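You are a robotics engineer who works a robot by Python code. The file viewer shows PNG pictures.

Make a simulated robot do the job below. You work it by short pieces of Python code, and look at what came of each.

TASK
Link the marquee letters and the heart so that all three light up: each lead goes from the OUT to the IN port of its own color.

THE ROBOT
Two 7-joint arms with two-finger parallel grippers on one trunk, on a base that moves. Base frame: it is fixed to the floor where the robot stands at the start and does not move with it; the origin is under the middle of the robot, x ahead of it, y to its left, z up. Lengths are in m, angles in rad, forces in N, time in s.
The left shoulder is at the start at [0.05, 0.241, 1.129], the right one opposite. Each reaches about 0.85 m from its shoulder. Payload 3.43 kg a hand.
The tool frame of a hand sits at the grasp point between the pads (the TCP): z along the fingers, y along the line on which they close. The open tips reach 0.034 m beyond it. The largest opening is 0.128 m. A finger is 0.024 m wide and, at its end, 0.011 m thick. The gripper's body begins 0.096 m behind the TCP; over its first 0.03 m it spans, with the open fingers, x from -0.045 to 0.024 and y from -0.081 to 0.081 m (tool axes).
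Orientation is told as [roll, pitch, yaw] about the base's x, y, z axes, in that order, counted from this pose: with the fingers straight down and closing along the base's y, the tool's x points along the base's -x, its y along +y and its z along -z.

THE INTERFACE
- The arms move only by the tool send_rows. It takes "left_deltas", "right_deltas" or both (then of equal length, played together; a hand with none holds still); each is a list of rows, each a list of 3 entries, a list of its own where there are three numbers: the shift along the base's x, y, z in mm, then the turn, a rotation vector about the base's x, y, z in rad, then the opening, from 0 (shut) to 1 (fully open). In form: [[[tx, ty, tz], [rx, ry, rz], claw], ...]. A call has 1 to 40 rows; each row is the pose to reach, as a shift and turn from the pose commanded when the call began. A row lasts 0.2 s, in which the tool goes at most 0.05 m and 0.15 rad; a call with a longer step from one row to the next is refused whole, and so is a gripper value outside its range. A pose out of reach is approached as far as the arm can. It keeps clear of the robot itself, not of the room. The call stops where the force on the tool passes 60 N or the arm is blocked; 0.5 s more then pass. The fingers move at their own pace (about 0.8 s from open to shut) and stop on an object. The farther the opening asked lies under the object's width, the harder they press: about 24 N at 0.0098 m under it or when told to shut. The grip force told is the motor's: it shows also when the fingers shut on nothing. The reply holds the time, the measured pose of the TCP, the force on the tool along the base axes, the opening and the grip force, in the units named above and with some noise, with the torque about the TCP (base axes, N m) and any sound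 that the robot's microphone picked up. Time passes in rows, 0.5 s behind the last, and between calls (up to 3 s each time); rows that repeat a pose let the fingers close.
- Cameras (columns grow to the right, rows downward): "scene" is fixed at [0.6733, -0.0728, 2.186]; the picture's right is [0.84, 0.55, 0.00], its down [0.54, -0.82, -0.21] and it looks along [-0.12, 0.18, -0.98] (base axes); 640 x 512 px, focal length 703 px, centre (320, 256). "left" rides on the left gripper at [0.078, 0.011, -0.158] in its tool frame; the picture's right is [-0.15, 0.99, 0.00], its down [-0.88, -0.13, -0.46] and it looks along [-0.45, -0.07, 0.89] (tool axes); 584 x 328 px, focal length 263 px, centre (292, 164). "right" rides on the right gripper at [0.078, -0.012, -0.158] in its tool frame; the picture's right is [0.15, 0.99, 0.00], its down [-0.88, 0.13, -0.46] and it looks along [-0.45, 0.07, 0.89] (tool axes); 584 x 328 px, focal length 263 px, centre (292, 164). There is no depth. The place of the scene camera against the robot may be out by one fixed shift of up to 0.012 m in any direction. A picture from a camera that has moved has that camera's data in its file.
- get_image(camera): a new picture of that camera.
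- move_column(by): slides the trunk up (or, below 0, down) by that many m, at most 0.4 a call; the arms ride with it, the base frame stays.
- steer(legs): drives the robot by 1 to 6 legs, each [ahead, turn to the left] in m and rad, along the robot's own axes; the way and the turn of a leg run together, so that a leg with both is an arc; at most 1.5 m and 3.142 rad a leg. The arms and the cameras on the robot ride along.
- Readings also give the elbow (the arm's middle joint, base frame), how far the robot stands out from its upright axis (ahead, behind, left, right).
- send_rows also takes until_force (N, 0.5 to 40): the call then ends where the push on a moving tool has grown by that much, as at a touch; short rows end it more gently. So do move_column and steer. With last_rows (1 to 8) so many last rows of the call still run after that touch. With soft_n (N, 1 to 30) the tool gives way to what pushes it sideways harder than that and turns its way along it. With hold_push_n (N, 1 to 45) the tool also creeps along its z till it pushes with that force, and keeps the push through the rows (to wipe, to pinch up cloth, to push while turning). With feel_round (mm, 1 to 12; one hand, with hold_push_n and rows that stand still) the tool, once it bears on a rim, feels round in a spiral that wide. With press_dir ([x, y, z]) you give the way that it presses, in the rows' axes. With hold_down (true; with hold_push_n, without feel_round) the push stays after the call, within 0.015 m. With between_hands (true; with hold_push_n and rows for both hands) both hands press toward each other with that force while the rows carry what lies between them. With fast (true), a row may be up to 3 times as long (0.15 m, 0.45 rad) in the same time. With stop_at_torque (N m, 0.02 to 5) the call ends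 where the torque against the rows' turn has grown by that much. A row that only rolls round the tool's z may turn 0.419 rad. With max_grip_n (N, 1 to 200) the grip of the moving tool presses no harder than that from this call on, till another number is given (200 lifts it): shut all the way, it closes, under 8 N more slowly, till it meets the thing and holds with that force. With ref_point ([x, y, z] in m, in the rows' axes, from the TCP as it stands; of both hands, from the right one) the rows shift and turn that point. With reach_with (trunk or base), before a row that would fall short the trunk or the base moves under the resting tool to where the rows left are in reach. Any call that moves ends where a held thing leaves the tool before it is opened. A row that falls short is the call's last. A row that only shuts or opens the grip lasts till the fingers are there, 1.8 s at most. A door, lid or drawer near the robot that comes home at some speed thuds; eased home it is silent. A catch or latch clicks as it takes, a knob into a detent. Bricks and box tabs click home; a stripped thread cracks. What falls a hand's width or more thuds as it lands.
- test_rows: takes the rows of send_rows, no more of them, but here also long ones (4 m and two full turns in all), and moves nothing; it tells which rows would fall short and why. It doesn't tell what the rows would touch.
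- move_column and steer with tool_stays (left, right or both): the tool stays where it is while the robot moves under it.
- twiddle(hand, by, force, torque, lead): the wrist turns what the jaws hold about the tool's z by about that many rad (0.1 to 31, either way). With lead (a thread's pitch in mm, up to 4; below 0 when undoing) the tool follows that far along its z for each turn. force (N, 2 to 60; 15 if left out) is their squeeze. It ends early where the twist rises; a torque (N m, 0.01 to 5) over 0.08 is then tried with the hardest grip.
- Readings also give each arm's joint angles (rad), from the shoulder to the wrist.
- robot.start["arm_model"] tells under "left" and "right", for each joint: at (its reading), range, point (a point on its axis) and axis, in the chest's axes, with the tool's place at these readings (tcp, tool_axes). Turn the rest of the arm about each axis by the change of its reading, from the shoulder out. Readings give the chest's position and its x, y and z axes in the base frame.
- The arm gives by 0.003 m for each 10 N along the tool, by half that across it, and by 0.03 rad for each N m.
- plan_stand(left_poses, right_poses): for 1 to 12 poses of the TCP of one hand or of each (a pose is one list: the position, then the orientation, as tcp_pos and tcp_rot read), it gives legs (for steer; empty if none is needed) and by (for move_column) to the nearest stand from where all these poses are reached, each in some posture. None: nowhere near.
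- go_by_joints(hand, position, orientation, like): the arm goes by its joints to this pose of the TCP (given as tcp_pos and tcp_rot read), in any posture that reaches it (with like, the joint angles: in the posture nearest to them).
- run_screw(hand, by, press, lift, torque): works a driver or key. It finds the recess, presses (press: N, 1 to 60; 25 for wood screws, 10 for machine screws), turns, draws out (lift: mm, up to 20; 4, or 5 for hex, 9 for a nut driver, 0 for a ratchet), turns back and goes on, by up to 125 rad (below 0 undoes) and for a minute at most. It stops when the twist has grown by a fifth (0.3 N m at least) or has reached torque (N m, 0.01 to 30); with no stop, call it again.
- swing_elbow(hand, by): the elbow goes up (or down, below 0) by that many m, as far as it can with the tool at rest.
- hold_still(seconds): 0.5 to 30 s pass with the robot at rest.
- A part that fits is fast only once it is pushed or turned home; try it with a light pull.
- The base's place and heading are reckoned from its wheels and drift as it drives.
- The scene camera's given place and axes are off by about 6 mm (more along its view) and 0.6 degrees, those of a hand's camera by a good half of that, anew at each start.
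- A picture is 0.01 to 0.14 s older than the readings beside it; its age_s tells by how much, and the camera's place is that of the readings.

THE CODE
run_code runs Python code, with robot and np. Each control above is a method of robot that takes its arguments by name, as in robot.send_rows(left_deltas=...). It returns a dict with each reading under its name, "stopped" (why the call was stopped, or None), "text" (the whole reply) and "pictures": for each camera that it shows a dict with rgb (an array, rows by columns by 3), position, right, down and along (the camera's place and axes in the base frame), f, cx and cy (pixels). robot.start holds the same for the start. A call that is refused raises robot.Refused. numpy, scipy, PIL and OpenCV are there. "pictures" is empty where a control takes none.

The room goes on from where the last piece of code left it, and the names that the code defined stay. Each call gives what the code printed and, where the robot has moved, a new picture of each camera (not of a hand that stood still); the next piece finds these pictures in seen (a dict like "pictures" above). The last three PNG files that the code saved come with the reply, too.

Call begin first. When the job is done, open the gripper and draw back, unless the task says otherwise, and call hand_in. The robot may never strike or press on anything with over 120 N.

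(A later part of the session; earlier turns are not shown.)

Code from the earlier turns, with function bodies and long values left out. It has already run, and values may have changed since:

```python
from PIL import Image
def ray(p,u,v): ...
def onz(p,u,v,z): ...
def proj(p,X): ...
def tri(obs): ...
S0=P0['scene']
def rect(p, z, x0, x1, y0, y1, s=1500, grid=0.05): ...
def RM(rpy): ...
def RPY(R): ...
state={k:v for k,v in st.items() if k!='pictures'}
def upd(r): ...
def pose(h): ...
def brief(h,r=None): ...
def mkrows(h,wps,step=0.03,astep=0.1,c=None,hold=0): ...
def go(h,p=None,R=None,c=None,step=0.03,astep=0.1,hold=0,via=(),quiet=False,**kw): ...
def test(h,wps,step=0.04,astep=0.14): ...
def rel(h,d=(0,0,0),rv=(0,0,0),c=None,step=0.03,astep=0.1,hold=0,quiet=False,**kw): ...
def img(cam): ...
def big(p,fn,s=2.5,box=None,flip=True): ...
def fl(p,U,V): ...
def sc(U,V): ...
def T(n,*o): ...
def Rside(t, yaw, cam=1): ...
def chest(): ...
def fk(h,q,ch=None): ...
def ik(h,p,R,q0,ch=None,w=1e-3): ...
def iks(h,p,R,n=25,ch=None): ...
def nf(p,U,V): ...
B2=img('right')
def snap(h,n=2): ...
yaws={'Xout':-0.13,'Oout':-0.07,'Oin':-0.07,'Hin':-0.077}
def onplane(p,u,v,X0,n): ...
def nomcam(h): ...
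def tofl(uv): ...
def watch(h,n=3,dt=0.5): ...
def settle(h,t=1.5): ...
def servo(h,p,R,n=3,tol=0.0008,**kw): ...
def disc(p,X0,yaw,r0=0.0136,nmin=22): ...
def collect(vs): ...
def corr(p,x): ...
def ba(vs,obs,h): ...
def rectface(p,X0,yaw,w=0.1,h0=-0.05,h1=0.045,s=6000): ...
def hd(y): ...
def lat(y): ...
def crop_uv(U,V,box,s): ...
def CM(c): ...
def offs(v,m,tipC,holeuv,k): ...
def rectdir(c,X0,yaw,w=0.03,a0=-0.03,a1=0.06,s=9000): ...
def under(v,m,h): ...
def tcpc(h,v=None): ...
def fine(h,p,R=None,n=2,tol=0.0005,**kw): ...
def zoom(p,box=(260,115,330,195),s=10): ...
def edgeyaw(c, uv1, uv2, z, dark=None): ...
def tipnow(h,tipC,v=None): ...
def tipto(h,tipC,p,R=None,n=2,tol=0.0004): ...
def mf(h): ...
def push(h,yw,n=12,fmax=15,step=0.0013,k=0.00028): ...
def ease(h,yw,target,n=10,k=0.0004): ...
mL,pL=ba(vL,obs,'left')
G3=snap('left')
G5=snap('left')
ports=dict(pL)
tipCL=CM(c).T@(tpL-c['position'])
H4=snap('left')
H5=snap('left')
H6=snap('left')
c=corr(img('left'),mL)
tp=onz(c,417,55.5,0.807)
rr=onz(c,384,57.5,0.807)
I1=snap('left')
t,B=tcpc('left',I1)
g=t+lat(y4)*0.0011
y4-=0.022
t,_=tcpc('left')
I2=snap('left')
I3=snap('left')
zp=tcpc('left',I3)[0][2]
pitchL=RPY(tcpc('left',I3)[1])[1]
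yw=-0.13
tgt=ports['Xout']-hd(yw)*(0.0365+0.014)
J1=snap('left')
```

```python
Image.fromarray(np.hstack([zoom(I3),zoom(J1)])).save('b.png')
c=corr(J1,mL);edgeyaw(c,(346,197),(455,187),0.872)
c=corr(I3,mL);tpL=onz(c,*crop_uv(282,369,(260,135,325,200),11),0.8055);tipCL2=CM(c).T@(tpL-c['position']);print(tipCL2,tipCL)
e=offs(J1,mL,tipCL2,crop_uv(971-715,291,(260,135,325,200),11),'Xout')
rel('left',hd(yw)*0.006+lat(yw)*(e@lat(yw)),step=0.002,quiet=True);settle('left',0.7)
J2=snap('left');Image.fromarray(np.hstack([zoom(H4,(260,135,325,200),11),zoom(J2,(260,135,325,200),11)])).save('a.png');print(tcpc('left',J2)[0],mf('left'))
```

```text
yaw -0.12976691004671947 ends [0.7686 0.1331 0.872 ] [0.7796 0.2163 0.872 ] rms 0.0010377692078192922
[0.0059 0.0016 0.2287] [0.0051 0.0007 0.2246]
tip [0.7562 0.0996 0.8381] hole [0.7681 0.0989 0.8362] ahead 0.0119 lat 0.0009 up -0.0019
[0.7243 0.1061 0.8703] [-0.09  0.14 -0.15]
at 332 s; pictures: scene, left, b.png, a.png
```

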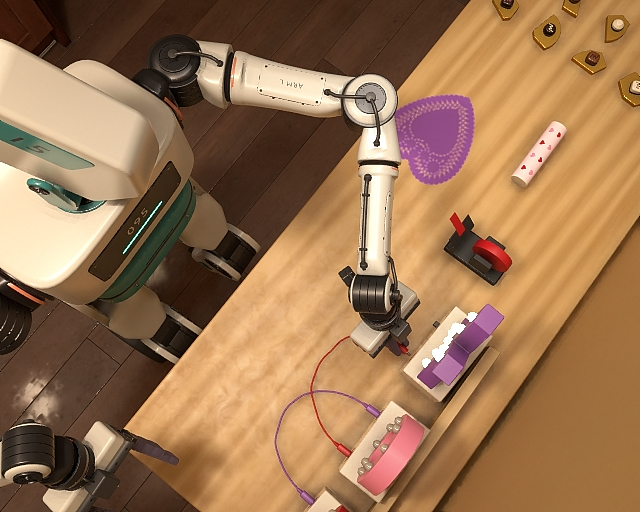

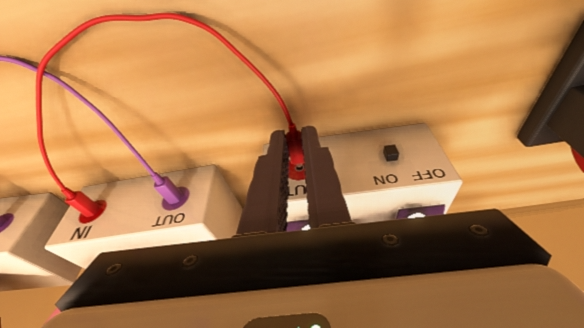

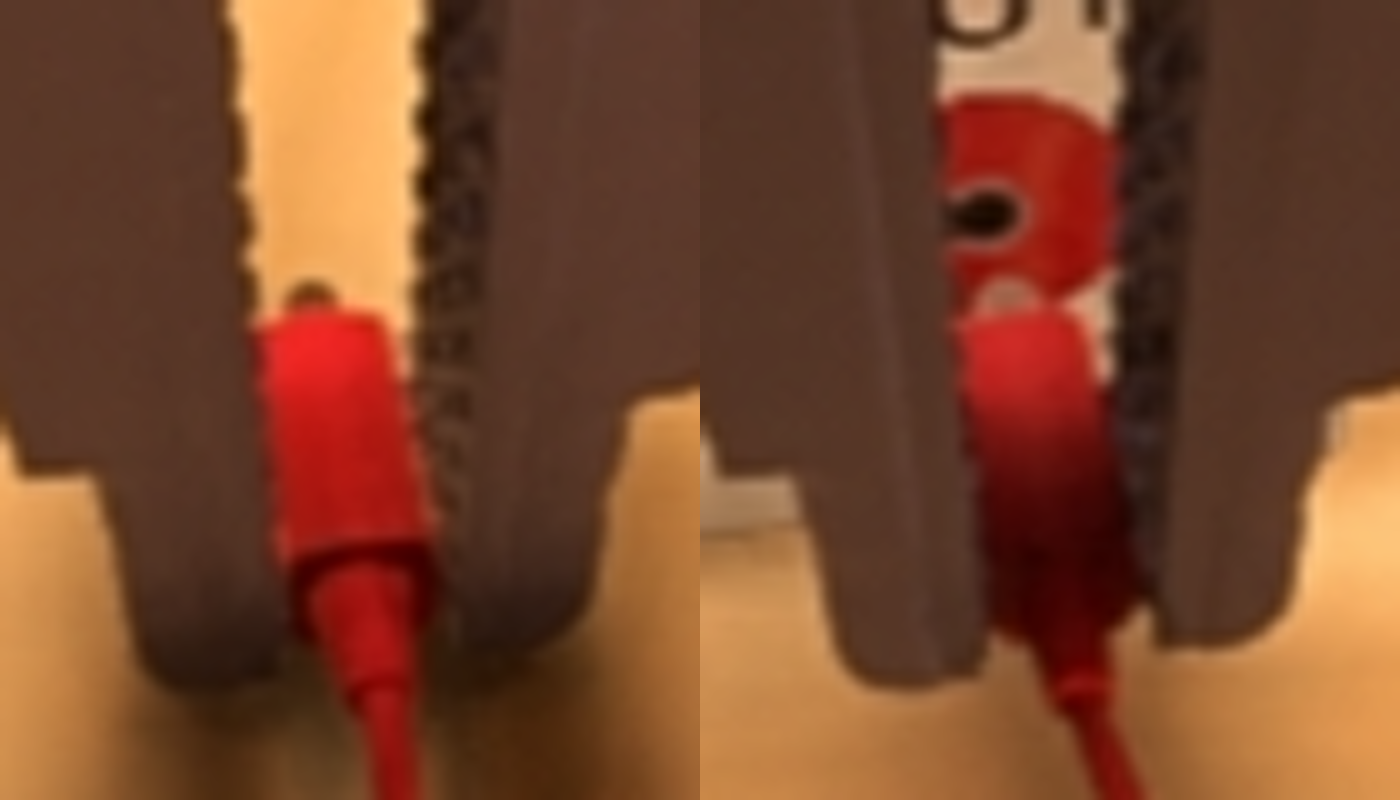

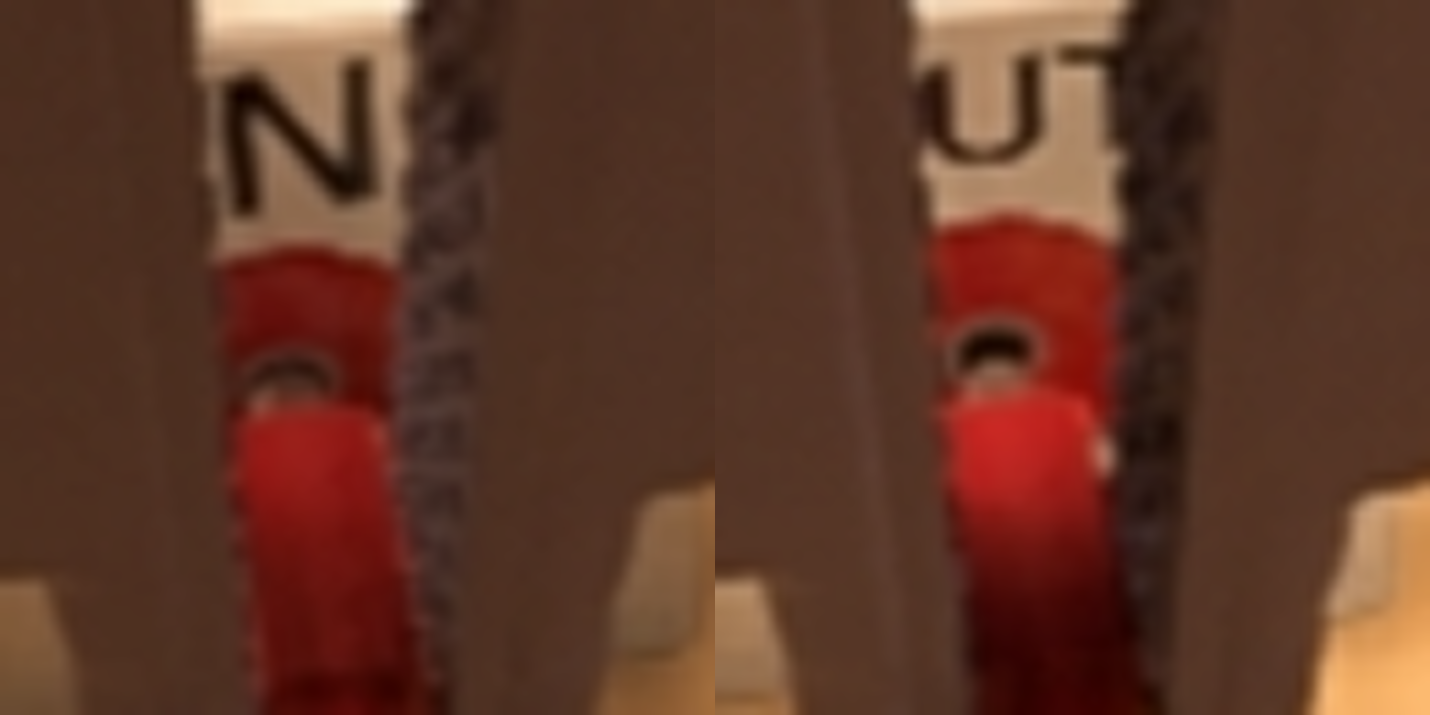

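```python
rel('left',[0,0,-0.0008],quiet=True);settle('left',0.7);t0=tcpc('left')[0]
r=rel('left',hd(yw)*0.009,step=0.0005,until_force=3.5)
J3=snap('left');print((tcpc('left')[0]-t0)@hd(yw),mf('left'),tcpc('left')[0])
Image.fromarray(np.hstack([zoom(H5,(260,135,325,200),11),zoom(J3,(260,135,325,200),11)])).save('a.png')
```

```text
left t 337.9 pos [0.731, 0.1029, 0.8689] rot [-0.001, -0.346, -0.128] F [-1.3, 1.4, 0.0] T [0.04, 0.01, 0.01] gap 0.0119 gf 21.7 stop stopped in row 18 (left hand): the force on the tool changed by as much as was asked; the commanded pose now lies on the row's line, as far along as the tool got
0.0077691876791127655 [-0.01  0.3  -0.45] [0.7322 0.1047 0.8696]
at 339 s; pictures: scene, left, a.png
```

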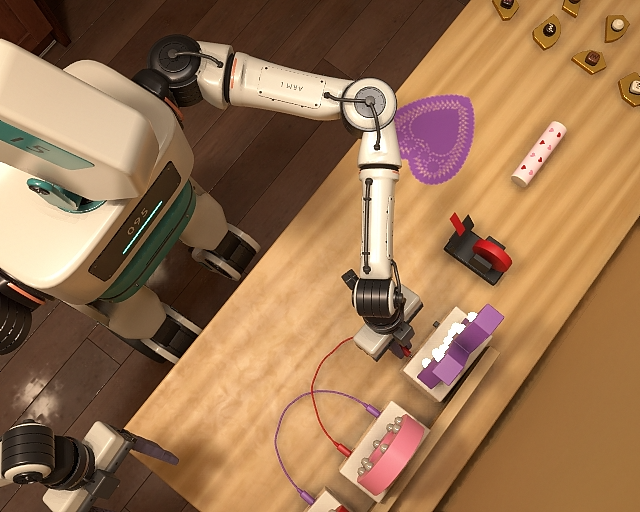

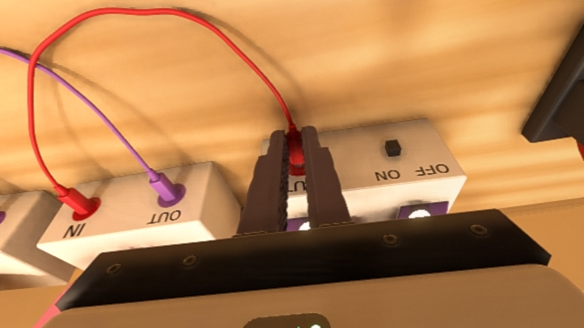

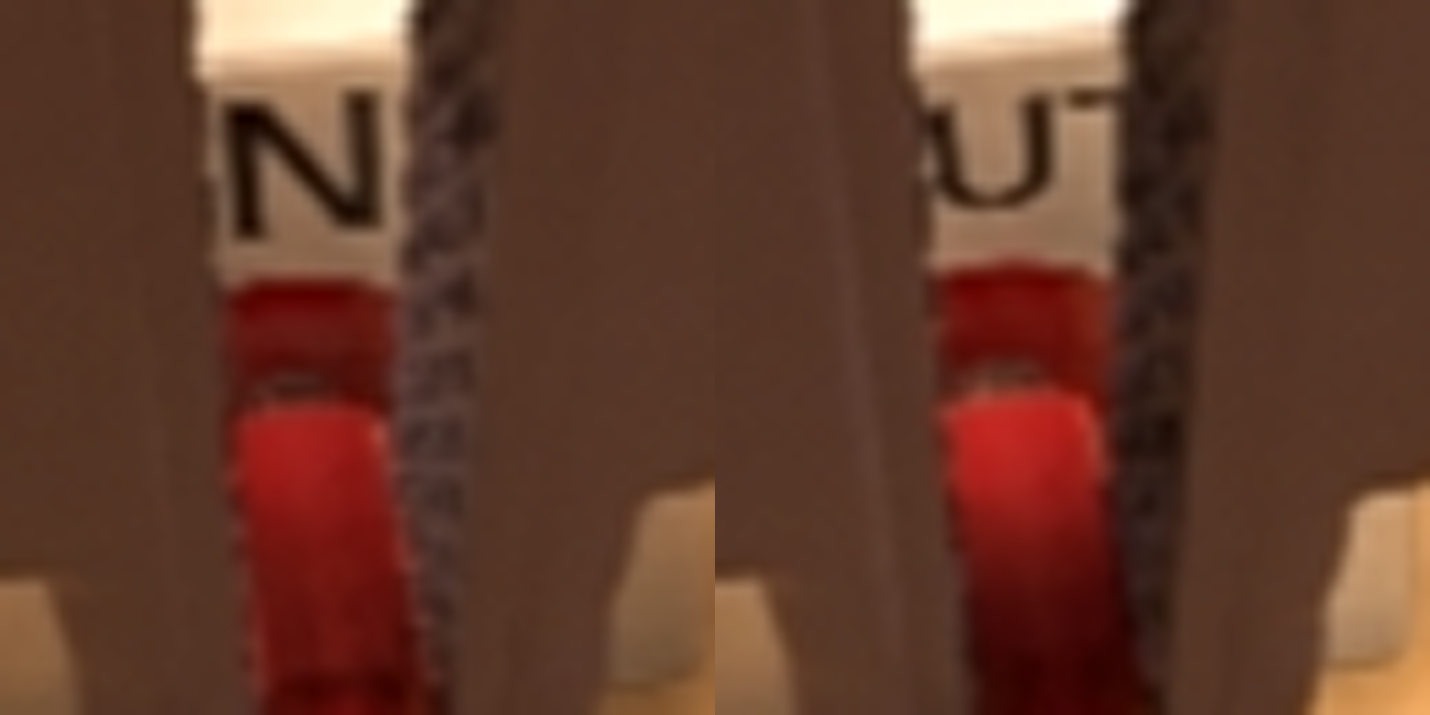

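```python
push('left',yw,n=14,fmax=14)
J4=snap('left');Image.fromarray(np.hstack([zoom(H6,(260,135,325,200),11),zoom(J4,(260,135,325,200),11)])).save('a.png');print(tcpc('left')[0])
```

```text
0 adv 0.1 push 2.9 lat 0.8 up 0.4 [] None
1 adv -0.5 push 4.2 lat -0.2 up 0.6 [] None
2 adv 1.3 push 5.2 lat 0.5 up 0.9 [] None
3 adv 1.7 push 7.0 lat 0.2 up 1.4 [] None
4 adv 3.0 push 8.5 lat 1.1 up 1.9 [] None
5 adv 2.4 push 9.5 lat 0.0 up 1.5 [] None
6 adv 2.8 push 10.9 lat 0.1 up 1.0 [] None
7 adv 5.8 push 8.1 lat 0.4 up -0.4 ['heard: snap'] None
8 adv 7.6 push 8.2 lat -0.4 up -0.4 [] None
9 adv 7.8 push 11.3 lat 0.1 up 1.4 [] None
10 adv 7.5 push 13.0 lat -1.8 up 1.7 [] None
11 adv 10.1 push 13.7 lat -0.6 up 2.6 [] None
12 adv 10.9 push 14.2 lat -0.9 up 2.2 [] None
[0.7427 0.1009 0.8689]
at 352 s; pictures: scene, left, a.png
```

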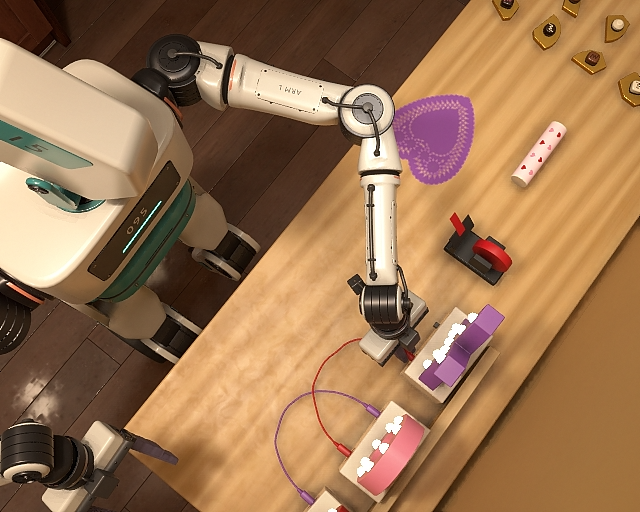

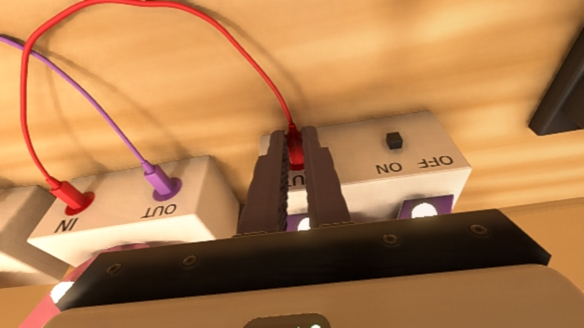

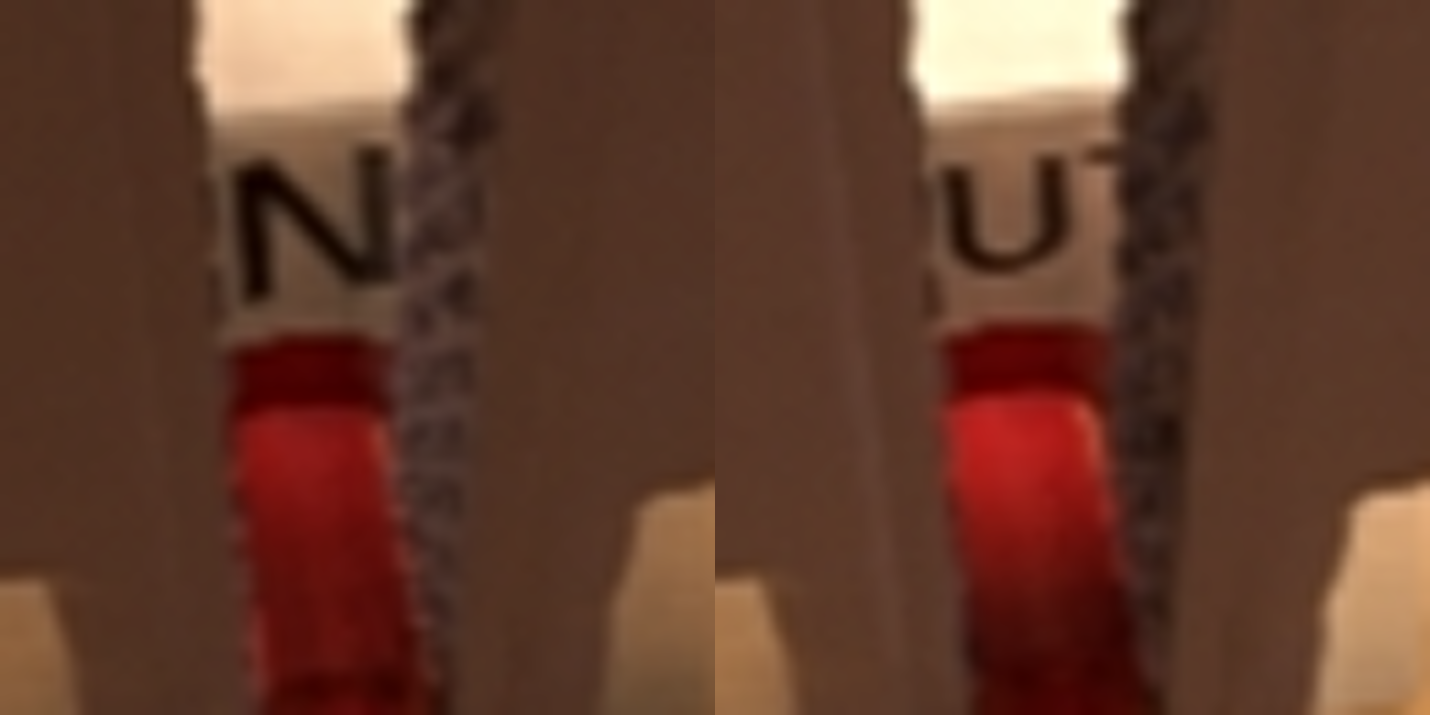

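```python
ease('left',yw,-2.5);ease('left',yw,6);ease('left',yw,0.5)
rel('left',c=0.25,hold=1)
J5=snap('left');Image.fromarray(zoom(J5,(250,115,335,205),8)).save('a.png')
rel('left',(-0.018,0.002,0.04),step=0.01)
go('left',[0.55,0.2,1.02],[0,-0.7,-0.5],step=0.025,c=1.0,via=[([0.65,0.12,0.96],[0,-0.4,-0.13])])
go('right',[0.52,-0.2,1.0],[0,-0.95,0.2],c=1.0)
K1=snap('right');big(K1,'b.png')
```

```text
eased to [ 2.11 -2.41 -1.43] [0.7412 0.101  0.8668]
eased to [-5.83  0.71 -0.83] [0.7413 0.1009 0.8684]
eased to [-0.54 -0.57 -0.41] [0.7405 0.101  0.8697]
left t 358.8 pos [0.7416, 0.1008, 0.8687] rot [0.001, -0.348, -0.128] F [-1.8, 0.6, 0.1] T [-0.05, 0.0, -0.01] gap 0.0321 gf 0.1 stop None
left t 361.2 pos [0.7218, 0.1026, 0.9095] rot [0.0, -0.348, -0.128] F [0.1, -0.4, 0.0] T [-0.03, 0.0, 0.02] gap 0.0321 gf 0.0 stop None
left t 363.7 pos [0.5528, 0.1992, 1.0169] rot [0.001, -0.706, -0.5] F [-0.2, 0.6, -1.2] T [0.04, -0.01, 0.02] gap 0.1275 gf 0.0 stop None
right t 364.4 pos [0.5057, -0.3114, 1.0432] rot [0.004, -0.558, 0.029] F [-0.7, -0.3, -0.5] T [-0.02, -0.04, 0.01] gap 0.128 gf 0.1 stop None
   >> right hand out of reach, approached as far as the arm can: row 1 (row 1: joint 4 at its end (1 is at the shoulder); short by 0.009 m and 0.035 rad)
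at 365 s; pictures: scene, right, left, a.png, b.png
```

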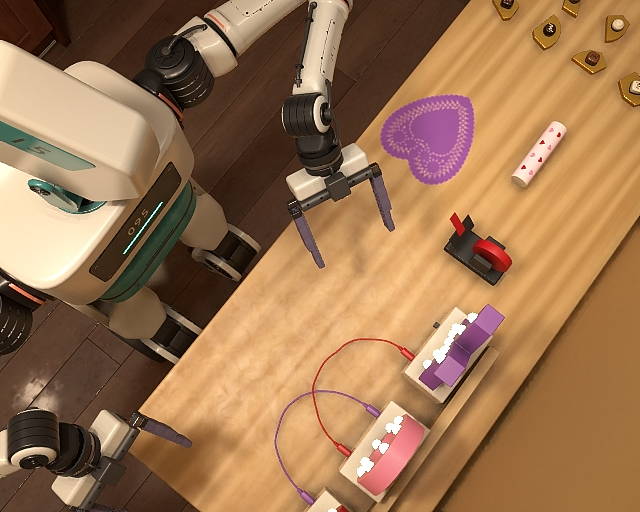

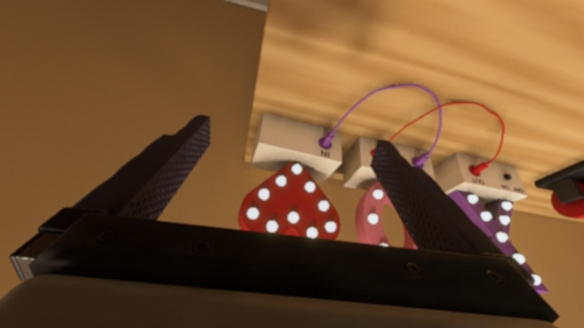

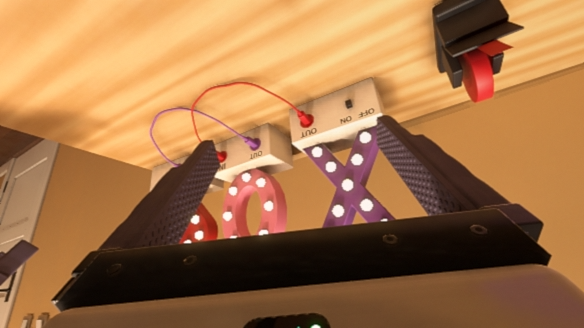

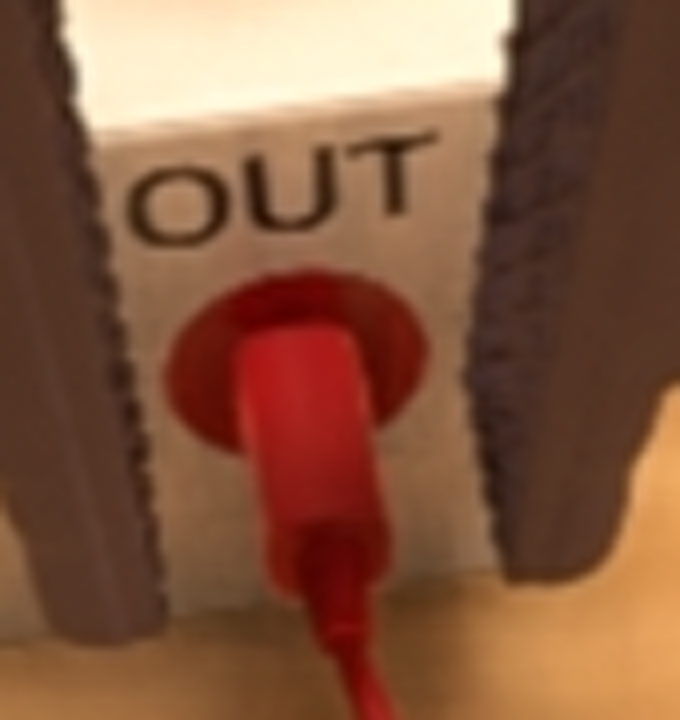

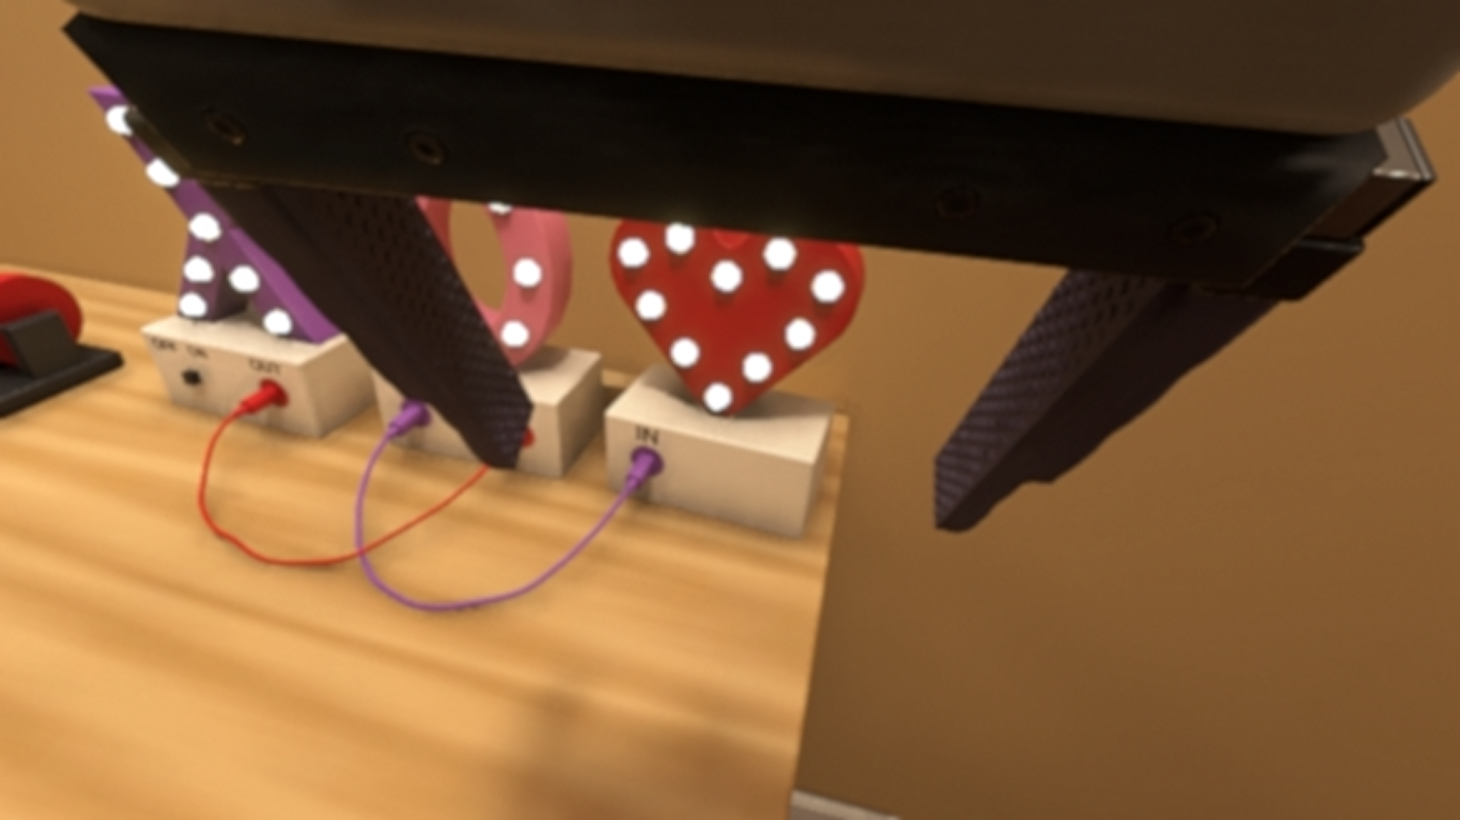

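```python
go('left',[0.52,0.28,1.1],[0,-0.4,-0.6])
go('right',[0.52,-0.42,1.08],[0,-0.4,0.0])
r=upd(robot.steer(legs=[[0.03,0],[0,0.27]]));brief('right');print(state['robot x, y, heading'],state['right_joint angles'])
Rg=Rside(0.8,-0.12,1)
wps=[([0.61,-0.38,1.05],Rside(0.6,-0.3,1)),([0.65,-0.39,0.93],Rg),([0.772,-0.39,0.925],Rg),([0.779,-0.348,0.886],Rg),([0.67,-0.34,0.886],Rg),([0.676,-0.28,0.886],Rside(0.8,-0.165,1)),([0.665,-0.34,0.93],Rside(0.8,-0.165,1))]
r=test('right',wps)
s1=img('scene');Image.fromarray(np.hstack([rect(S0,0.872,0.5,0.9,-0.35,0.05,s=1800),rect(s1,0.872,0.5,0.9,-0.35,0.05,s=1800)])).save('a.png')
```

```text
left t 366.9 pos [0.5223, 0.2796, 1.1047] rot [-0.003, -0.397, -0.605] F [-0.4, -0.3, 0.4] T [-0.01, 0.01, 0.0] gap 0.1275 gf 0.0 stop None
right t 368.3 pos [0.5203, -0.422, 1.0801] rot [0.005, -0.401, -0.005] F [0.7, 0.2, 0.4] T [0.04, 0.02, -0.04] gap 0.128 gf 0.0 stop None
right t 370.1 pos [0.6522, -0.3033, 1.0776] rot [0.005, -0.399, 0.271] F [0.3, -0.5, 0.7] T [0.04, -0.01, -0.02] gap 0.128 gf 0.1 stop None
[0.1677, -0.0004, 0.27] [1.874, 1.602, -1.325, 2.108, -1.487, 1.695, -2.63]
every row is in reach
at 370 s; pictures: scene, right, left, a.png
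```

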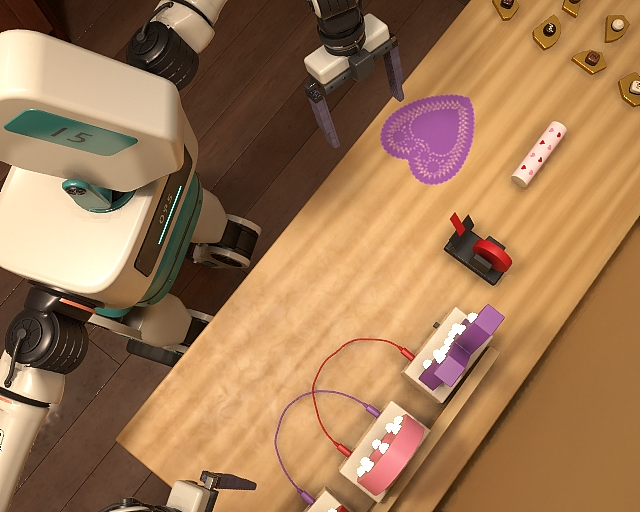

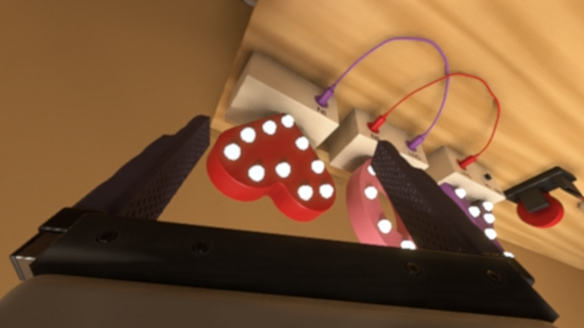

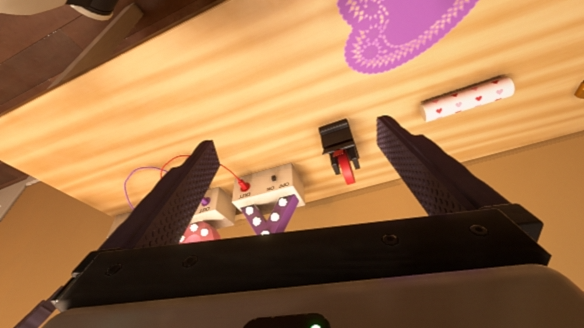

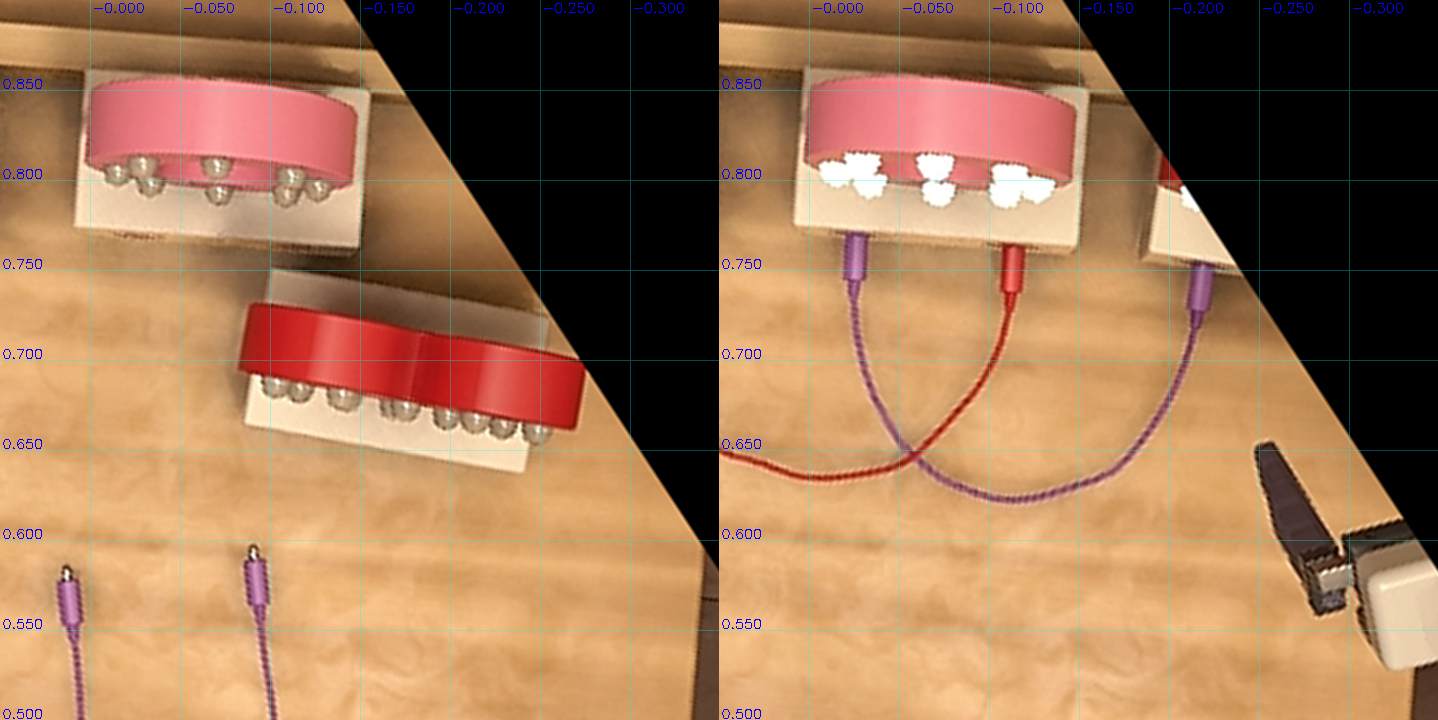

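```python
go('right',*wps[1],via=wps[:1],step=0.025)
go('right',*wps[2],step=0.01,until_force=4)
L1=snap('right');big(L1,'a.png',flip=False)
```

```text
right t 376.4 pos [0.6465, -0.3881, 0.9297] rot [0.001, 0.801, -1.684] F [0.3, -0.4, -0.2] T [0.02, -0.02, 0.02] gap 0.128 gf 0.1 stop None
right t 381.8 pos [0.7744, -0.3914, 0.9255] rot [0.001, 0.799, -1.697] F [0.4, -0.1, 0.0] T [0.01, 0.05, -0.01] gap 0.128 gf 0.0 stop None
at 383 s; pictures: scene, right, a.png
```

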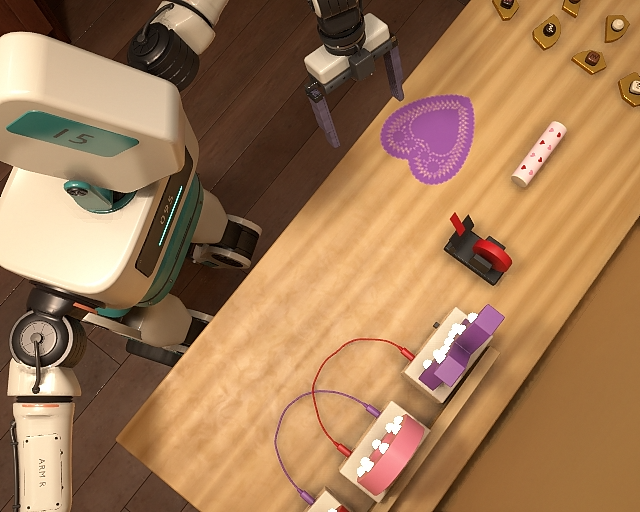

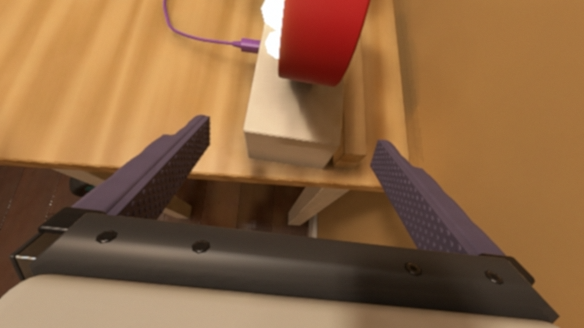

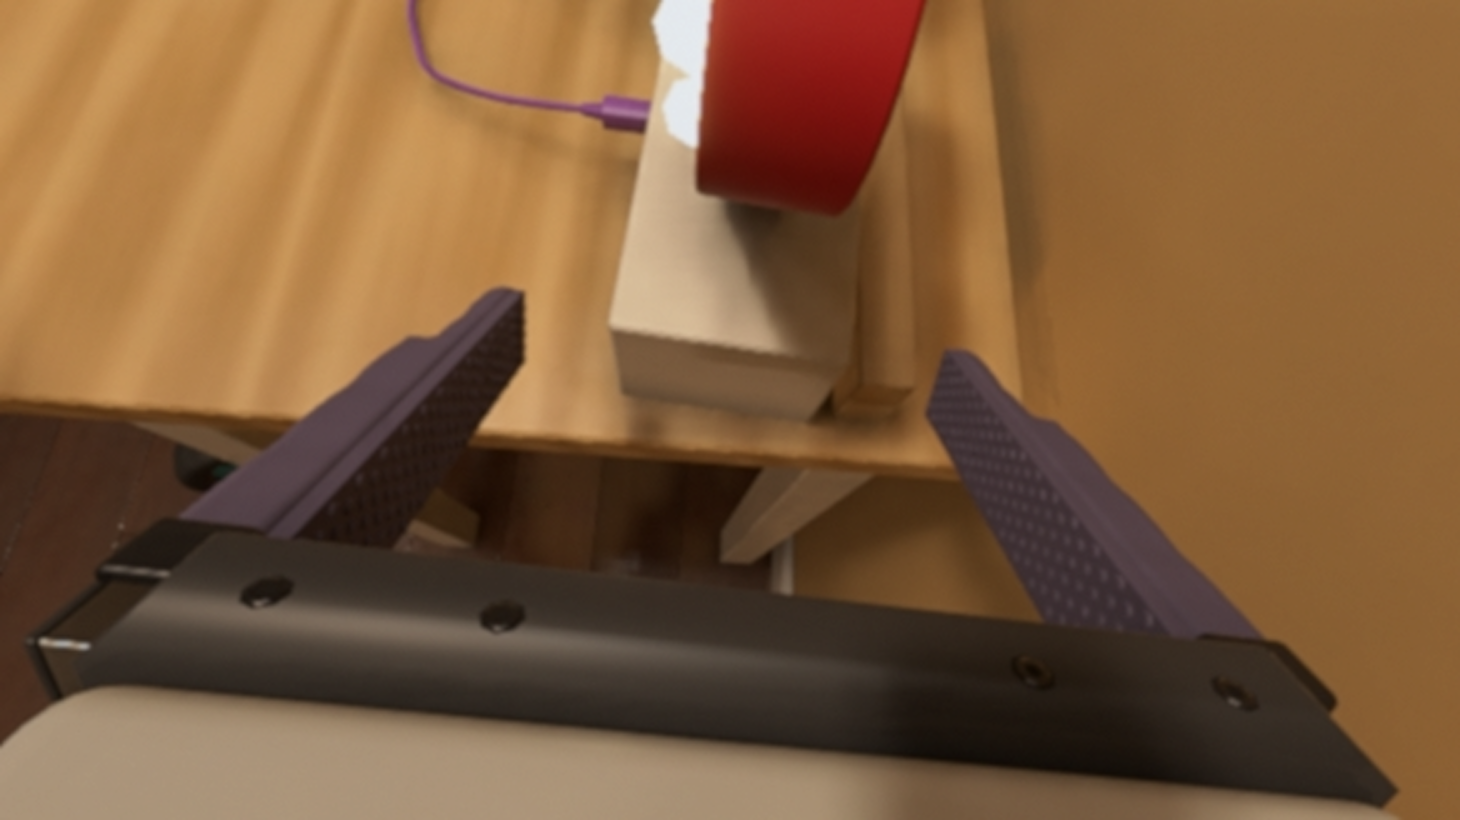

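```python
a=onz(*nf(L1,611,326),.8725);b=onz(*nf(L1,852,365),.8725);f_=onz(*nf(L1,648,130),.8725);print(a,b,f_)
yH=-0.135;print(np.arctan2((b-a)[1],(b-a)[0]),-np.arctan2((f_-a)[0],(f_-a)[1]))
ce=(a+b)/2;g=ce+lat(yH)*0.004;g[2]=0.8855;print(g)
Rg=Rside(0.8,yH,1)
go('right',g,Rg,step=0.005,until_force=4,hold=1)
L2=snap('right');Image.fromarray(np.vstack([B2['rgb'],L2['rgb']])).resize((1168,1312),Image.BICUBIC).save('a.png');brief('right')
```

```text
[ 0.7379 -0.3444  0.8725] [ 0.8264 -0.3579  0.8725] [ 0.7499 -0.2565  0.8725]
-0.15209689033367885 -0.13577945222604115
[ 0.7827 -0.3472  0.8855]
right t 385.8 pos [0.7839, -0.347, 0.8859] rot [0.001, 0.801, -1.706] F [-0.6, 0.3, 0.3] T [-0.01, -0.03, -0.01] gap 0.128 gf 0.1 stop None
right t 386.9 pos [0.7839, -0.347, 0.8859] rot [0.001, 0.801, -1.706] F [0.3, -0.2, -0.1] T [0.01, -0.01, -0.03] gap 0.128 gf 0.0 stop None
at 387 s; pictures: scene, right, a.png
```

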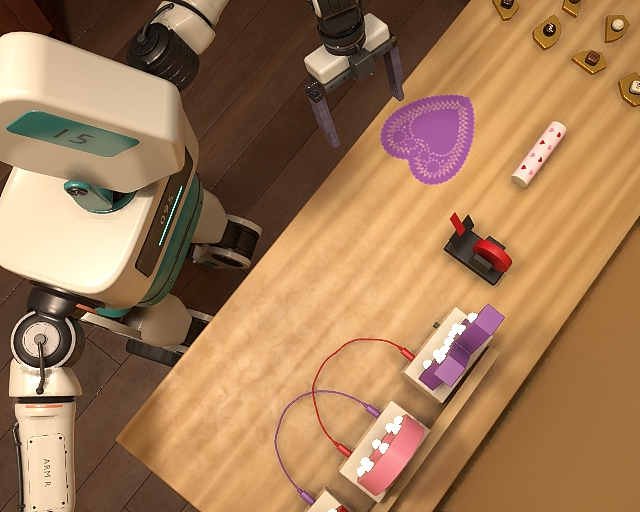

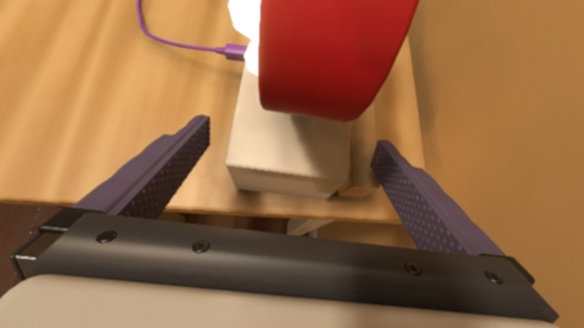

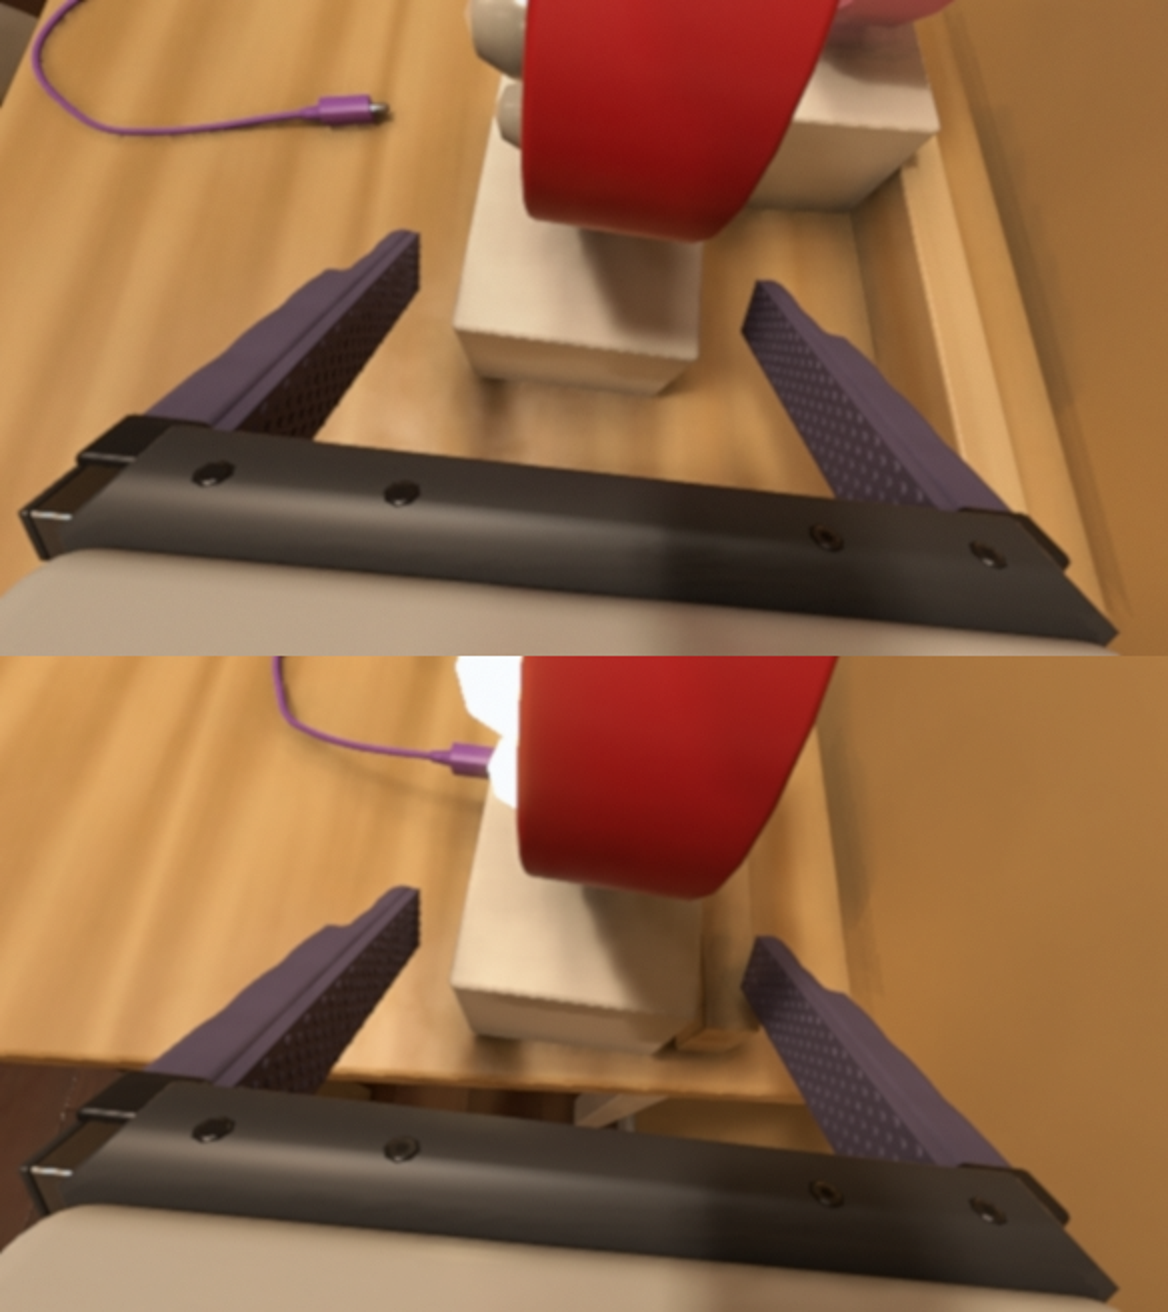

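```python
rel('right',(-0.002,0,0),quiet=True)
rel('right',c=0.55,hold=4,max_grip_n=22)
rel('right',(0,0,0.003),hold=1)
rel('right',(-0.055,0.008,0),step=0.004)
rel('right',(-0.053,0.008,0),step=0.004,hold=1)
s1=img('scene');Image.fromarray(np.hstack([rect(S0,0.872,0.5,0.9,-0.35,0.05,s=1800),rect(s1,0.872,0.5,0.9,-0.35,0.05,s=1800)])).save('a.png')
```

```text
right t 389.0 pos [0.7815, -0.347, 0.8858] rot [-0.001, 0.799, -1.707] F [-2.6, -2.1, -0.4] T [-0.06, 0.03, 0.01] gap 0.0901 gf 23.9 stop None
right t 389.5 pos [0.7815, -0.347, 0.8858] rot [-0.001, 0.799, -1.707] F [-1.2, -0.5, -6.3] T [-0.04, -0.04, -0.05] gap 0.0901 gf 24.0 stop None
right t 392.9 pos [0.7278, -0.3396, 0.886] rot [0.008, 0.794, -1.726] F [5.0, -2.5, -6.7] T [-0.16, -0.05, -0.61] gap 0.0901 gf 24.0 stop None
right t 396.0 pos [0.677, -0.3325, 0.8859] rot [0.006, 0.796, -1.729] F [3.9, -1.3, -8.9] T [-0.12, -0.07, -0.71] gap 0.0901 gf 24.1 stop None
at 396 s; pictures: scene, right, a.png
```

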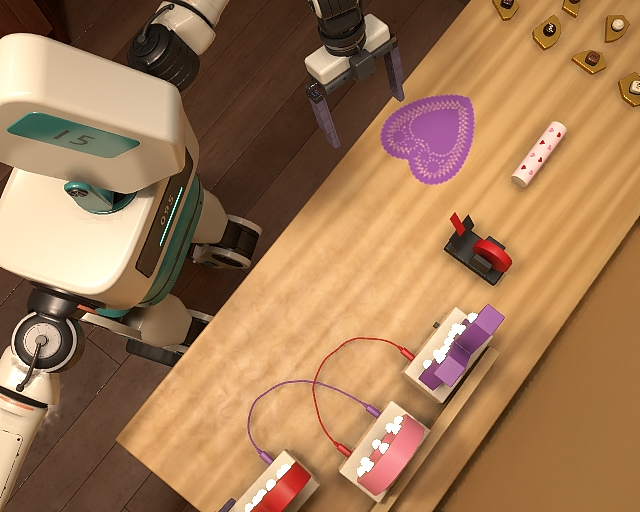

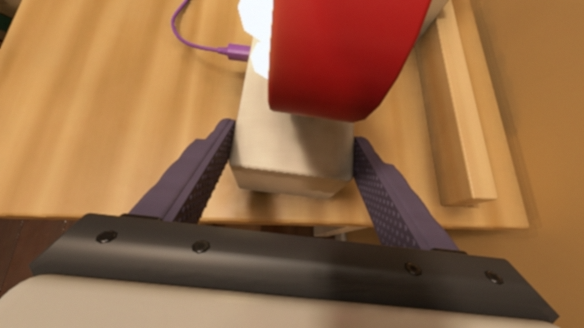

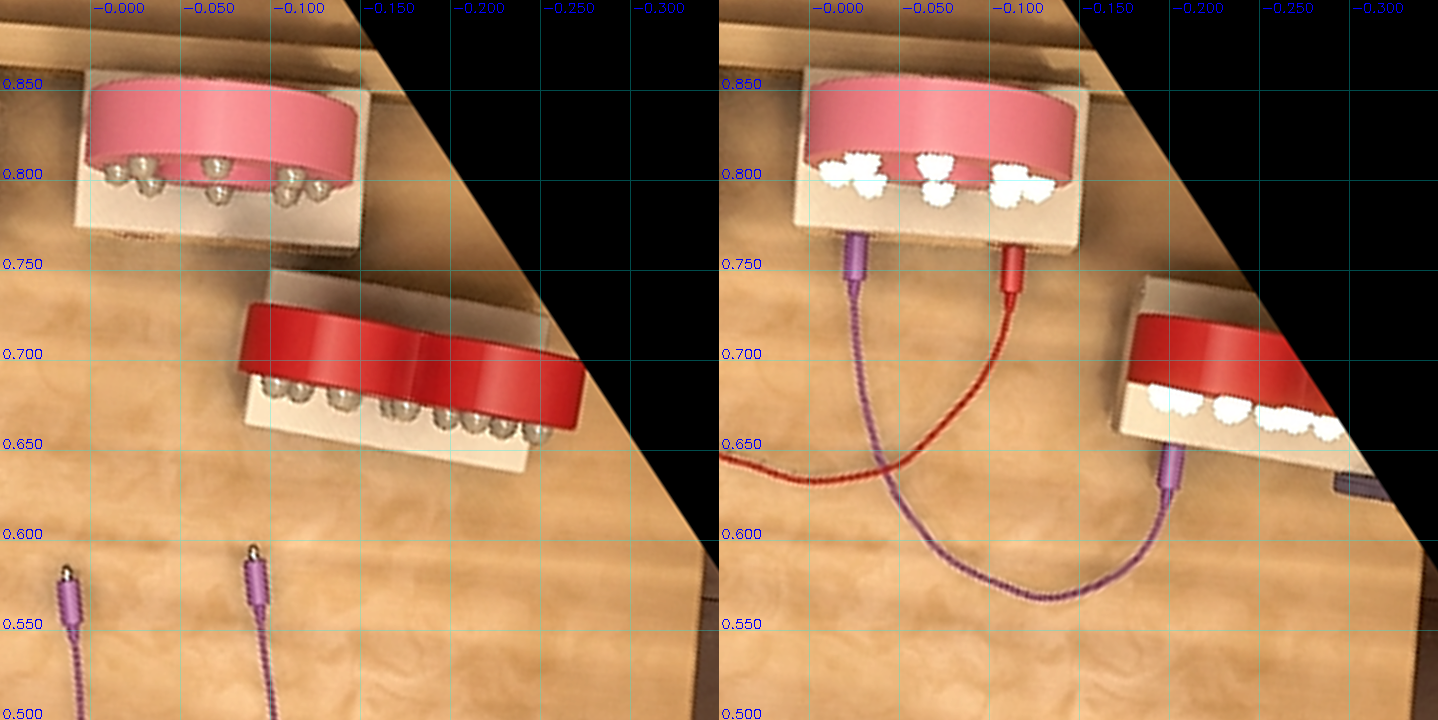

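```python
rel('right',(0.0,0.025,0),(0,0,-0.012),step=0.003)
rel('right',(0.0,0.022,0),(0,0,-0.012),step=0.003,hold=2)
s1=img('scene');Image.fromarray(np.hstack([rect(S0,0.872,0.5,0.9,-0.35,0.05,s=1800),rect(s1,0.872,0.5,0.9,-0.35,0.05,s=1800)])).save('a.png')
```

```text
right t 398.1 pos [0.674, -0.3095, 0.8864] rot [0.002, 0.792, -1.718] F [0.5, -4.6, -6.7] T [-0.26, -0.22, -0.14] gap 0.09 gf 23.7 stop None
right t 400.2 pos [0.6735, -0.2855, 0.886] rot [0.001, 0.789, -1.728] F [0.9, -3.5, -7.4] T [-0.19, -0.18, -0.18] gap 0.09 gf 23.9 stop None
at 400 s; pictures: scene, right, a.png
```

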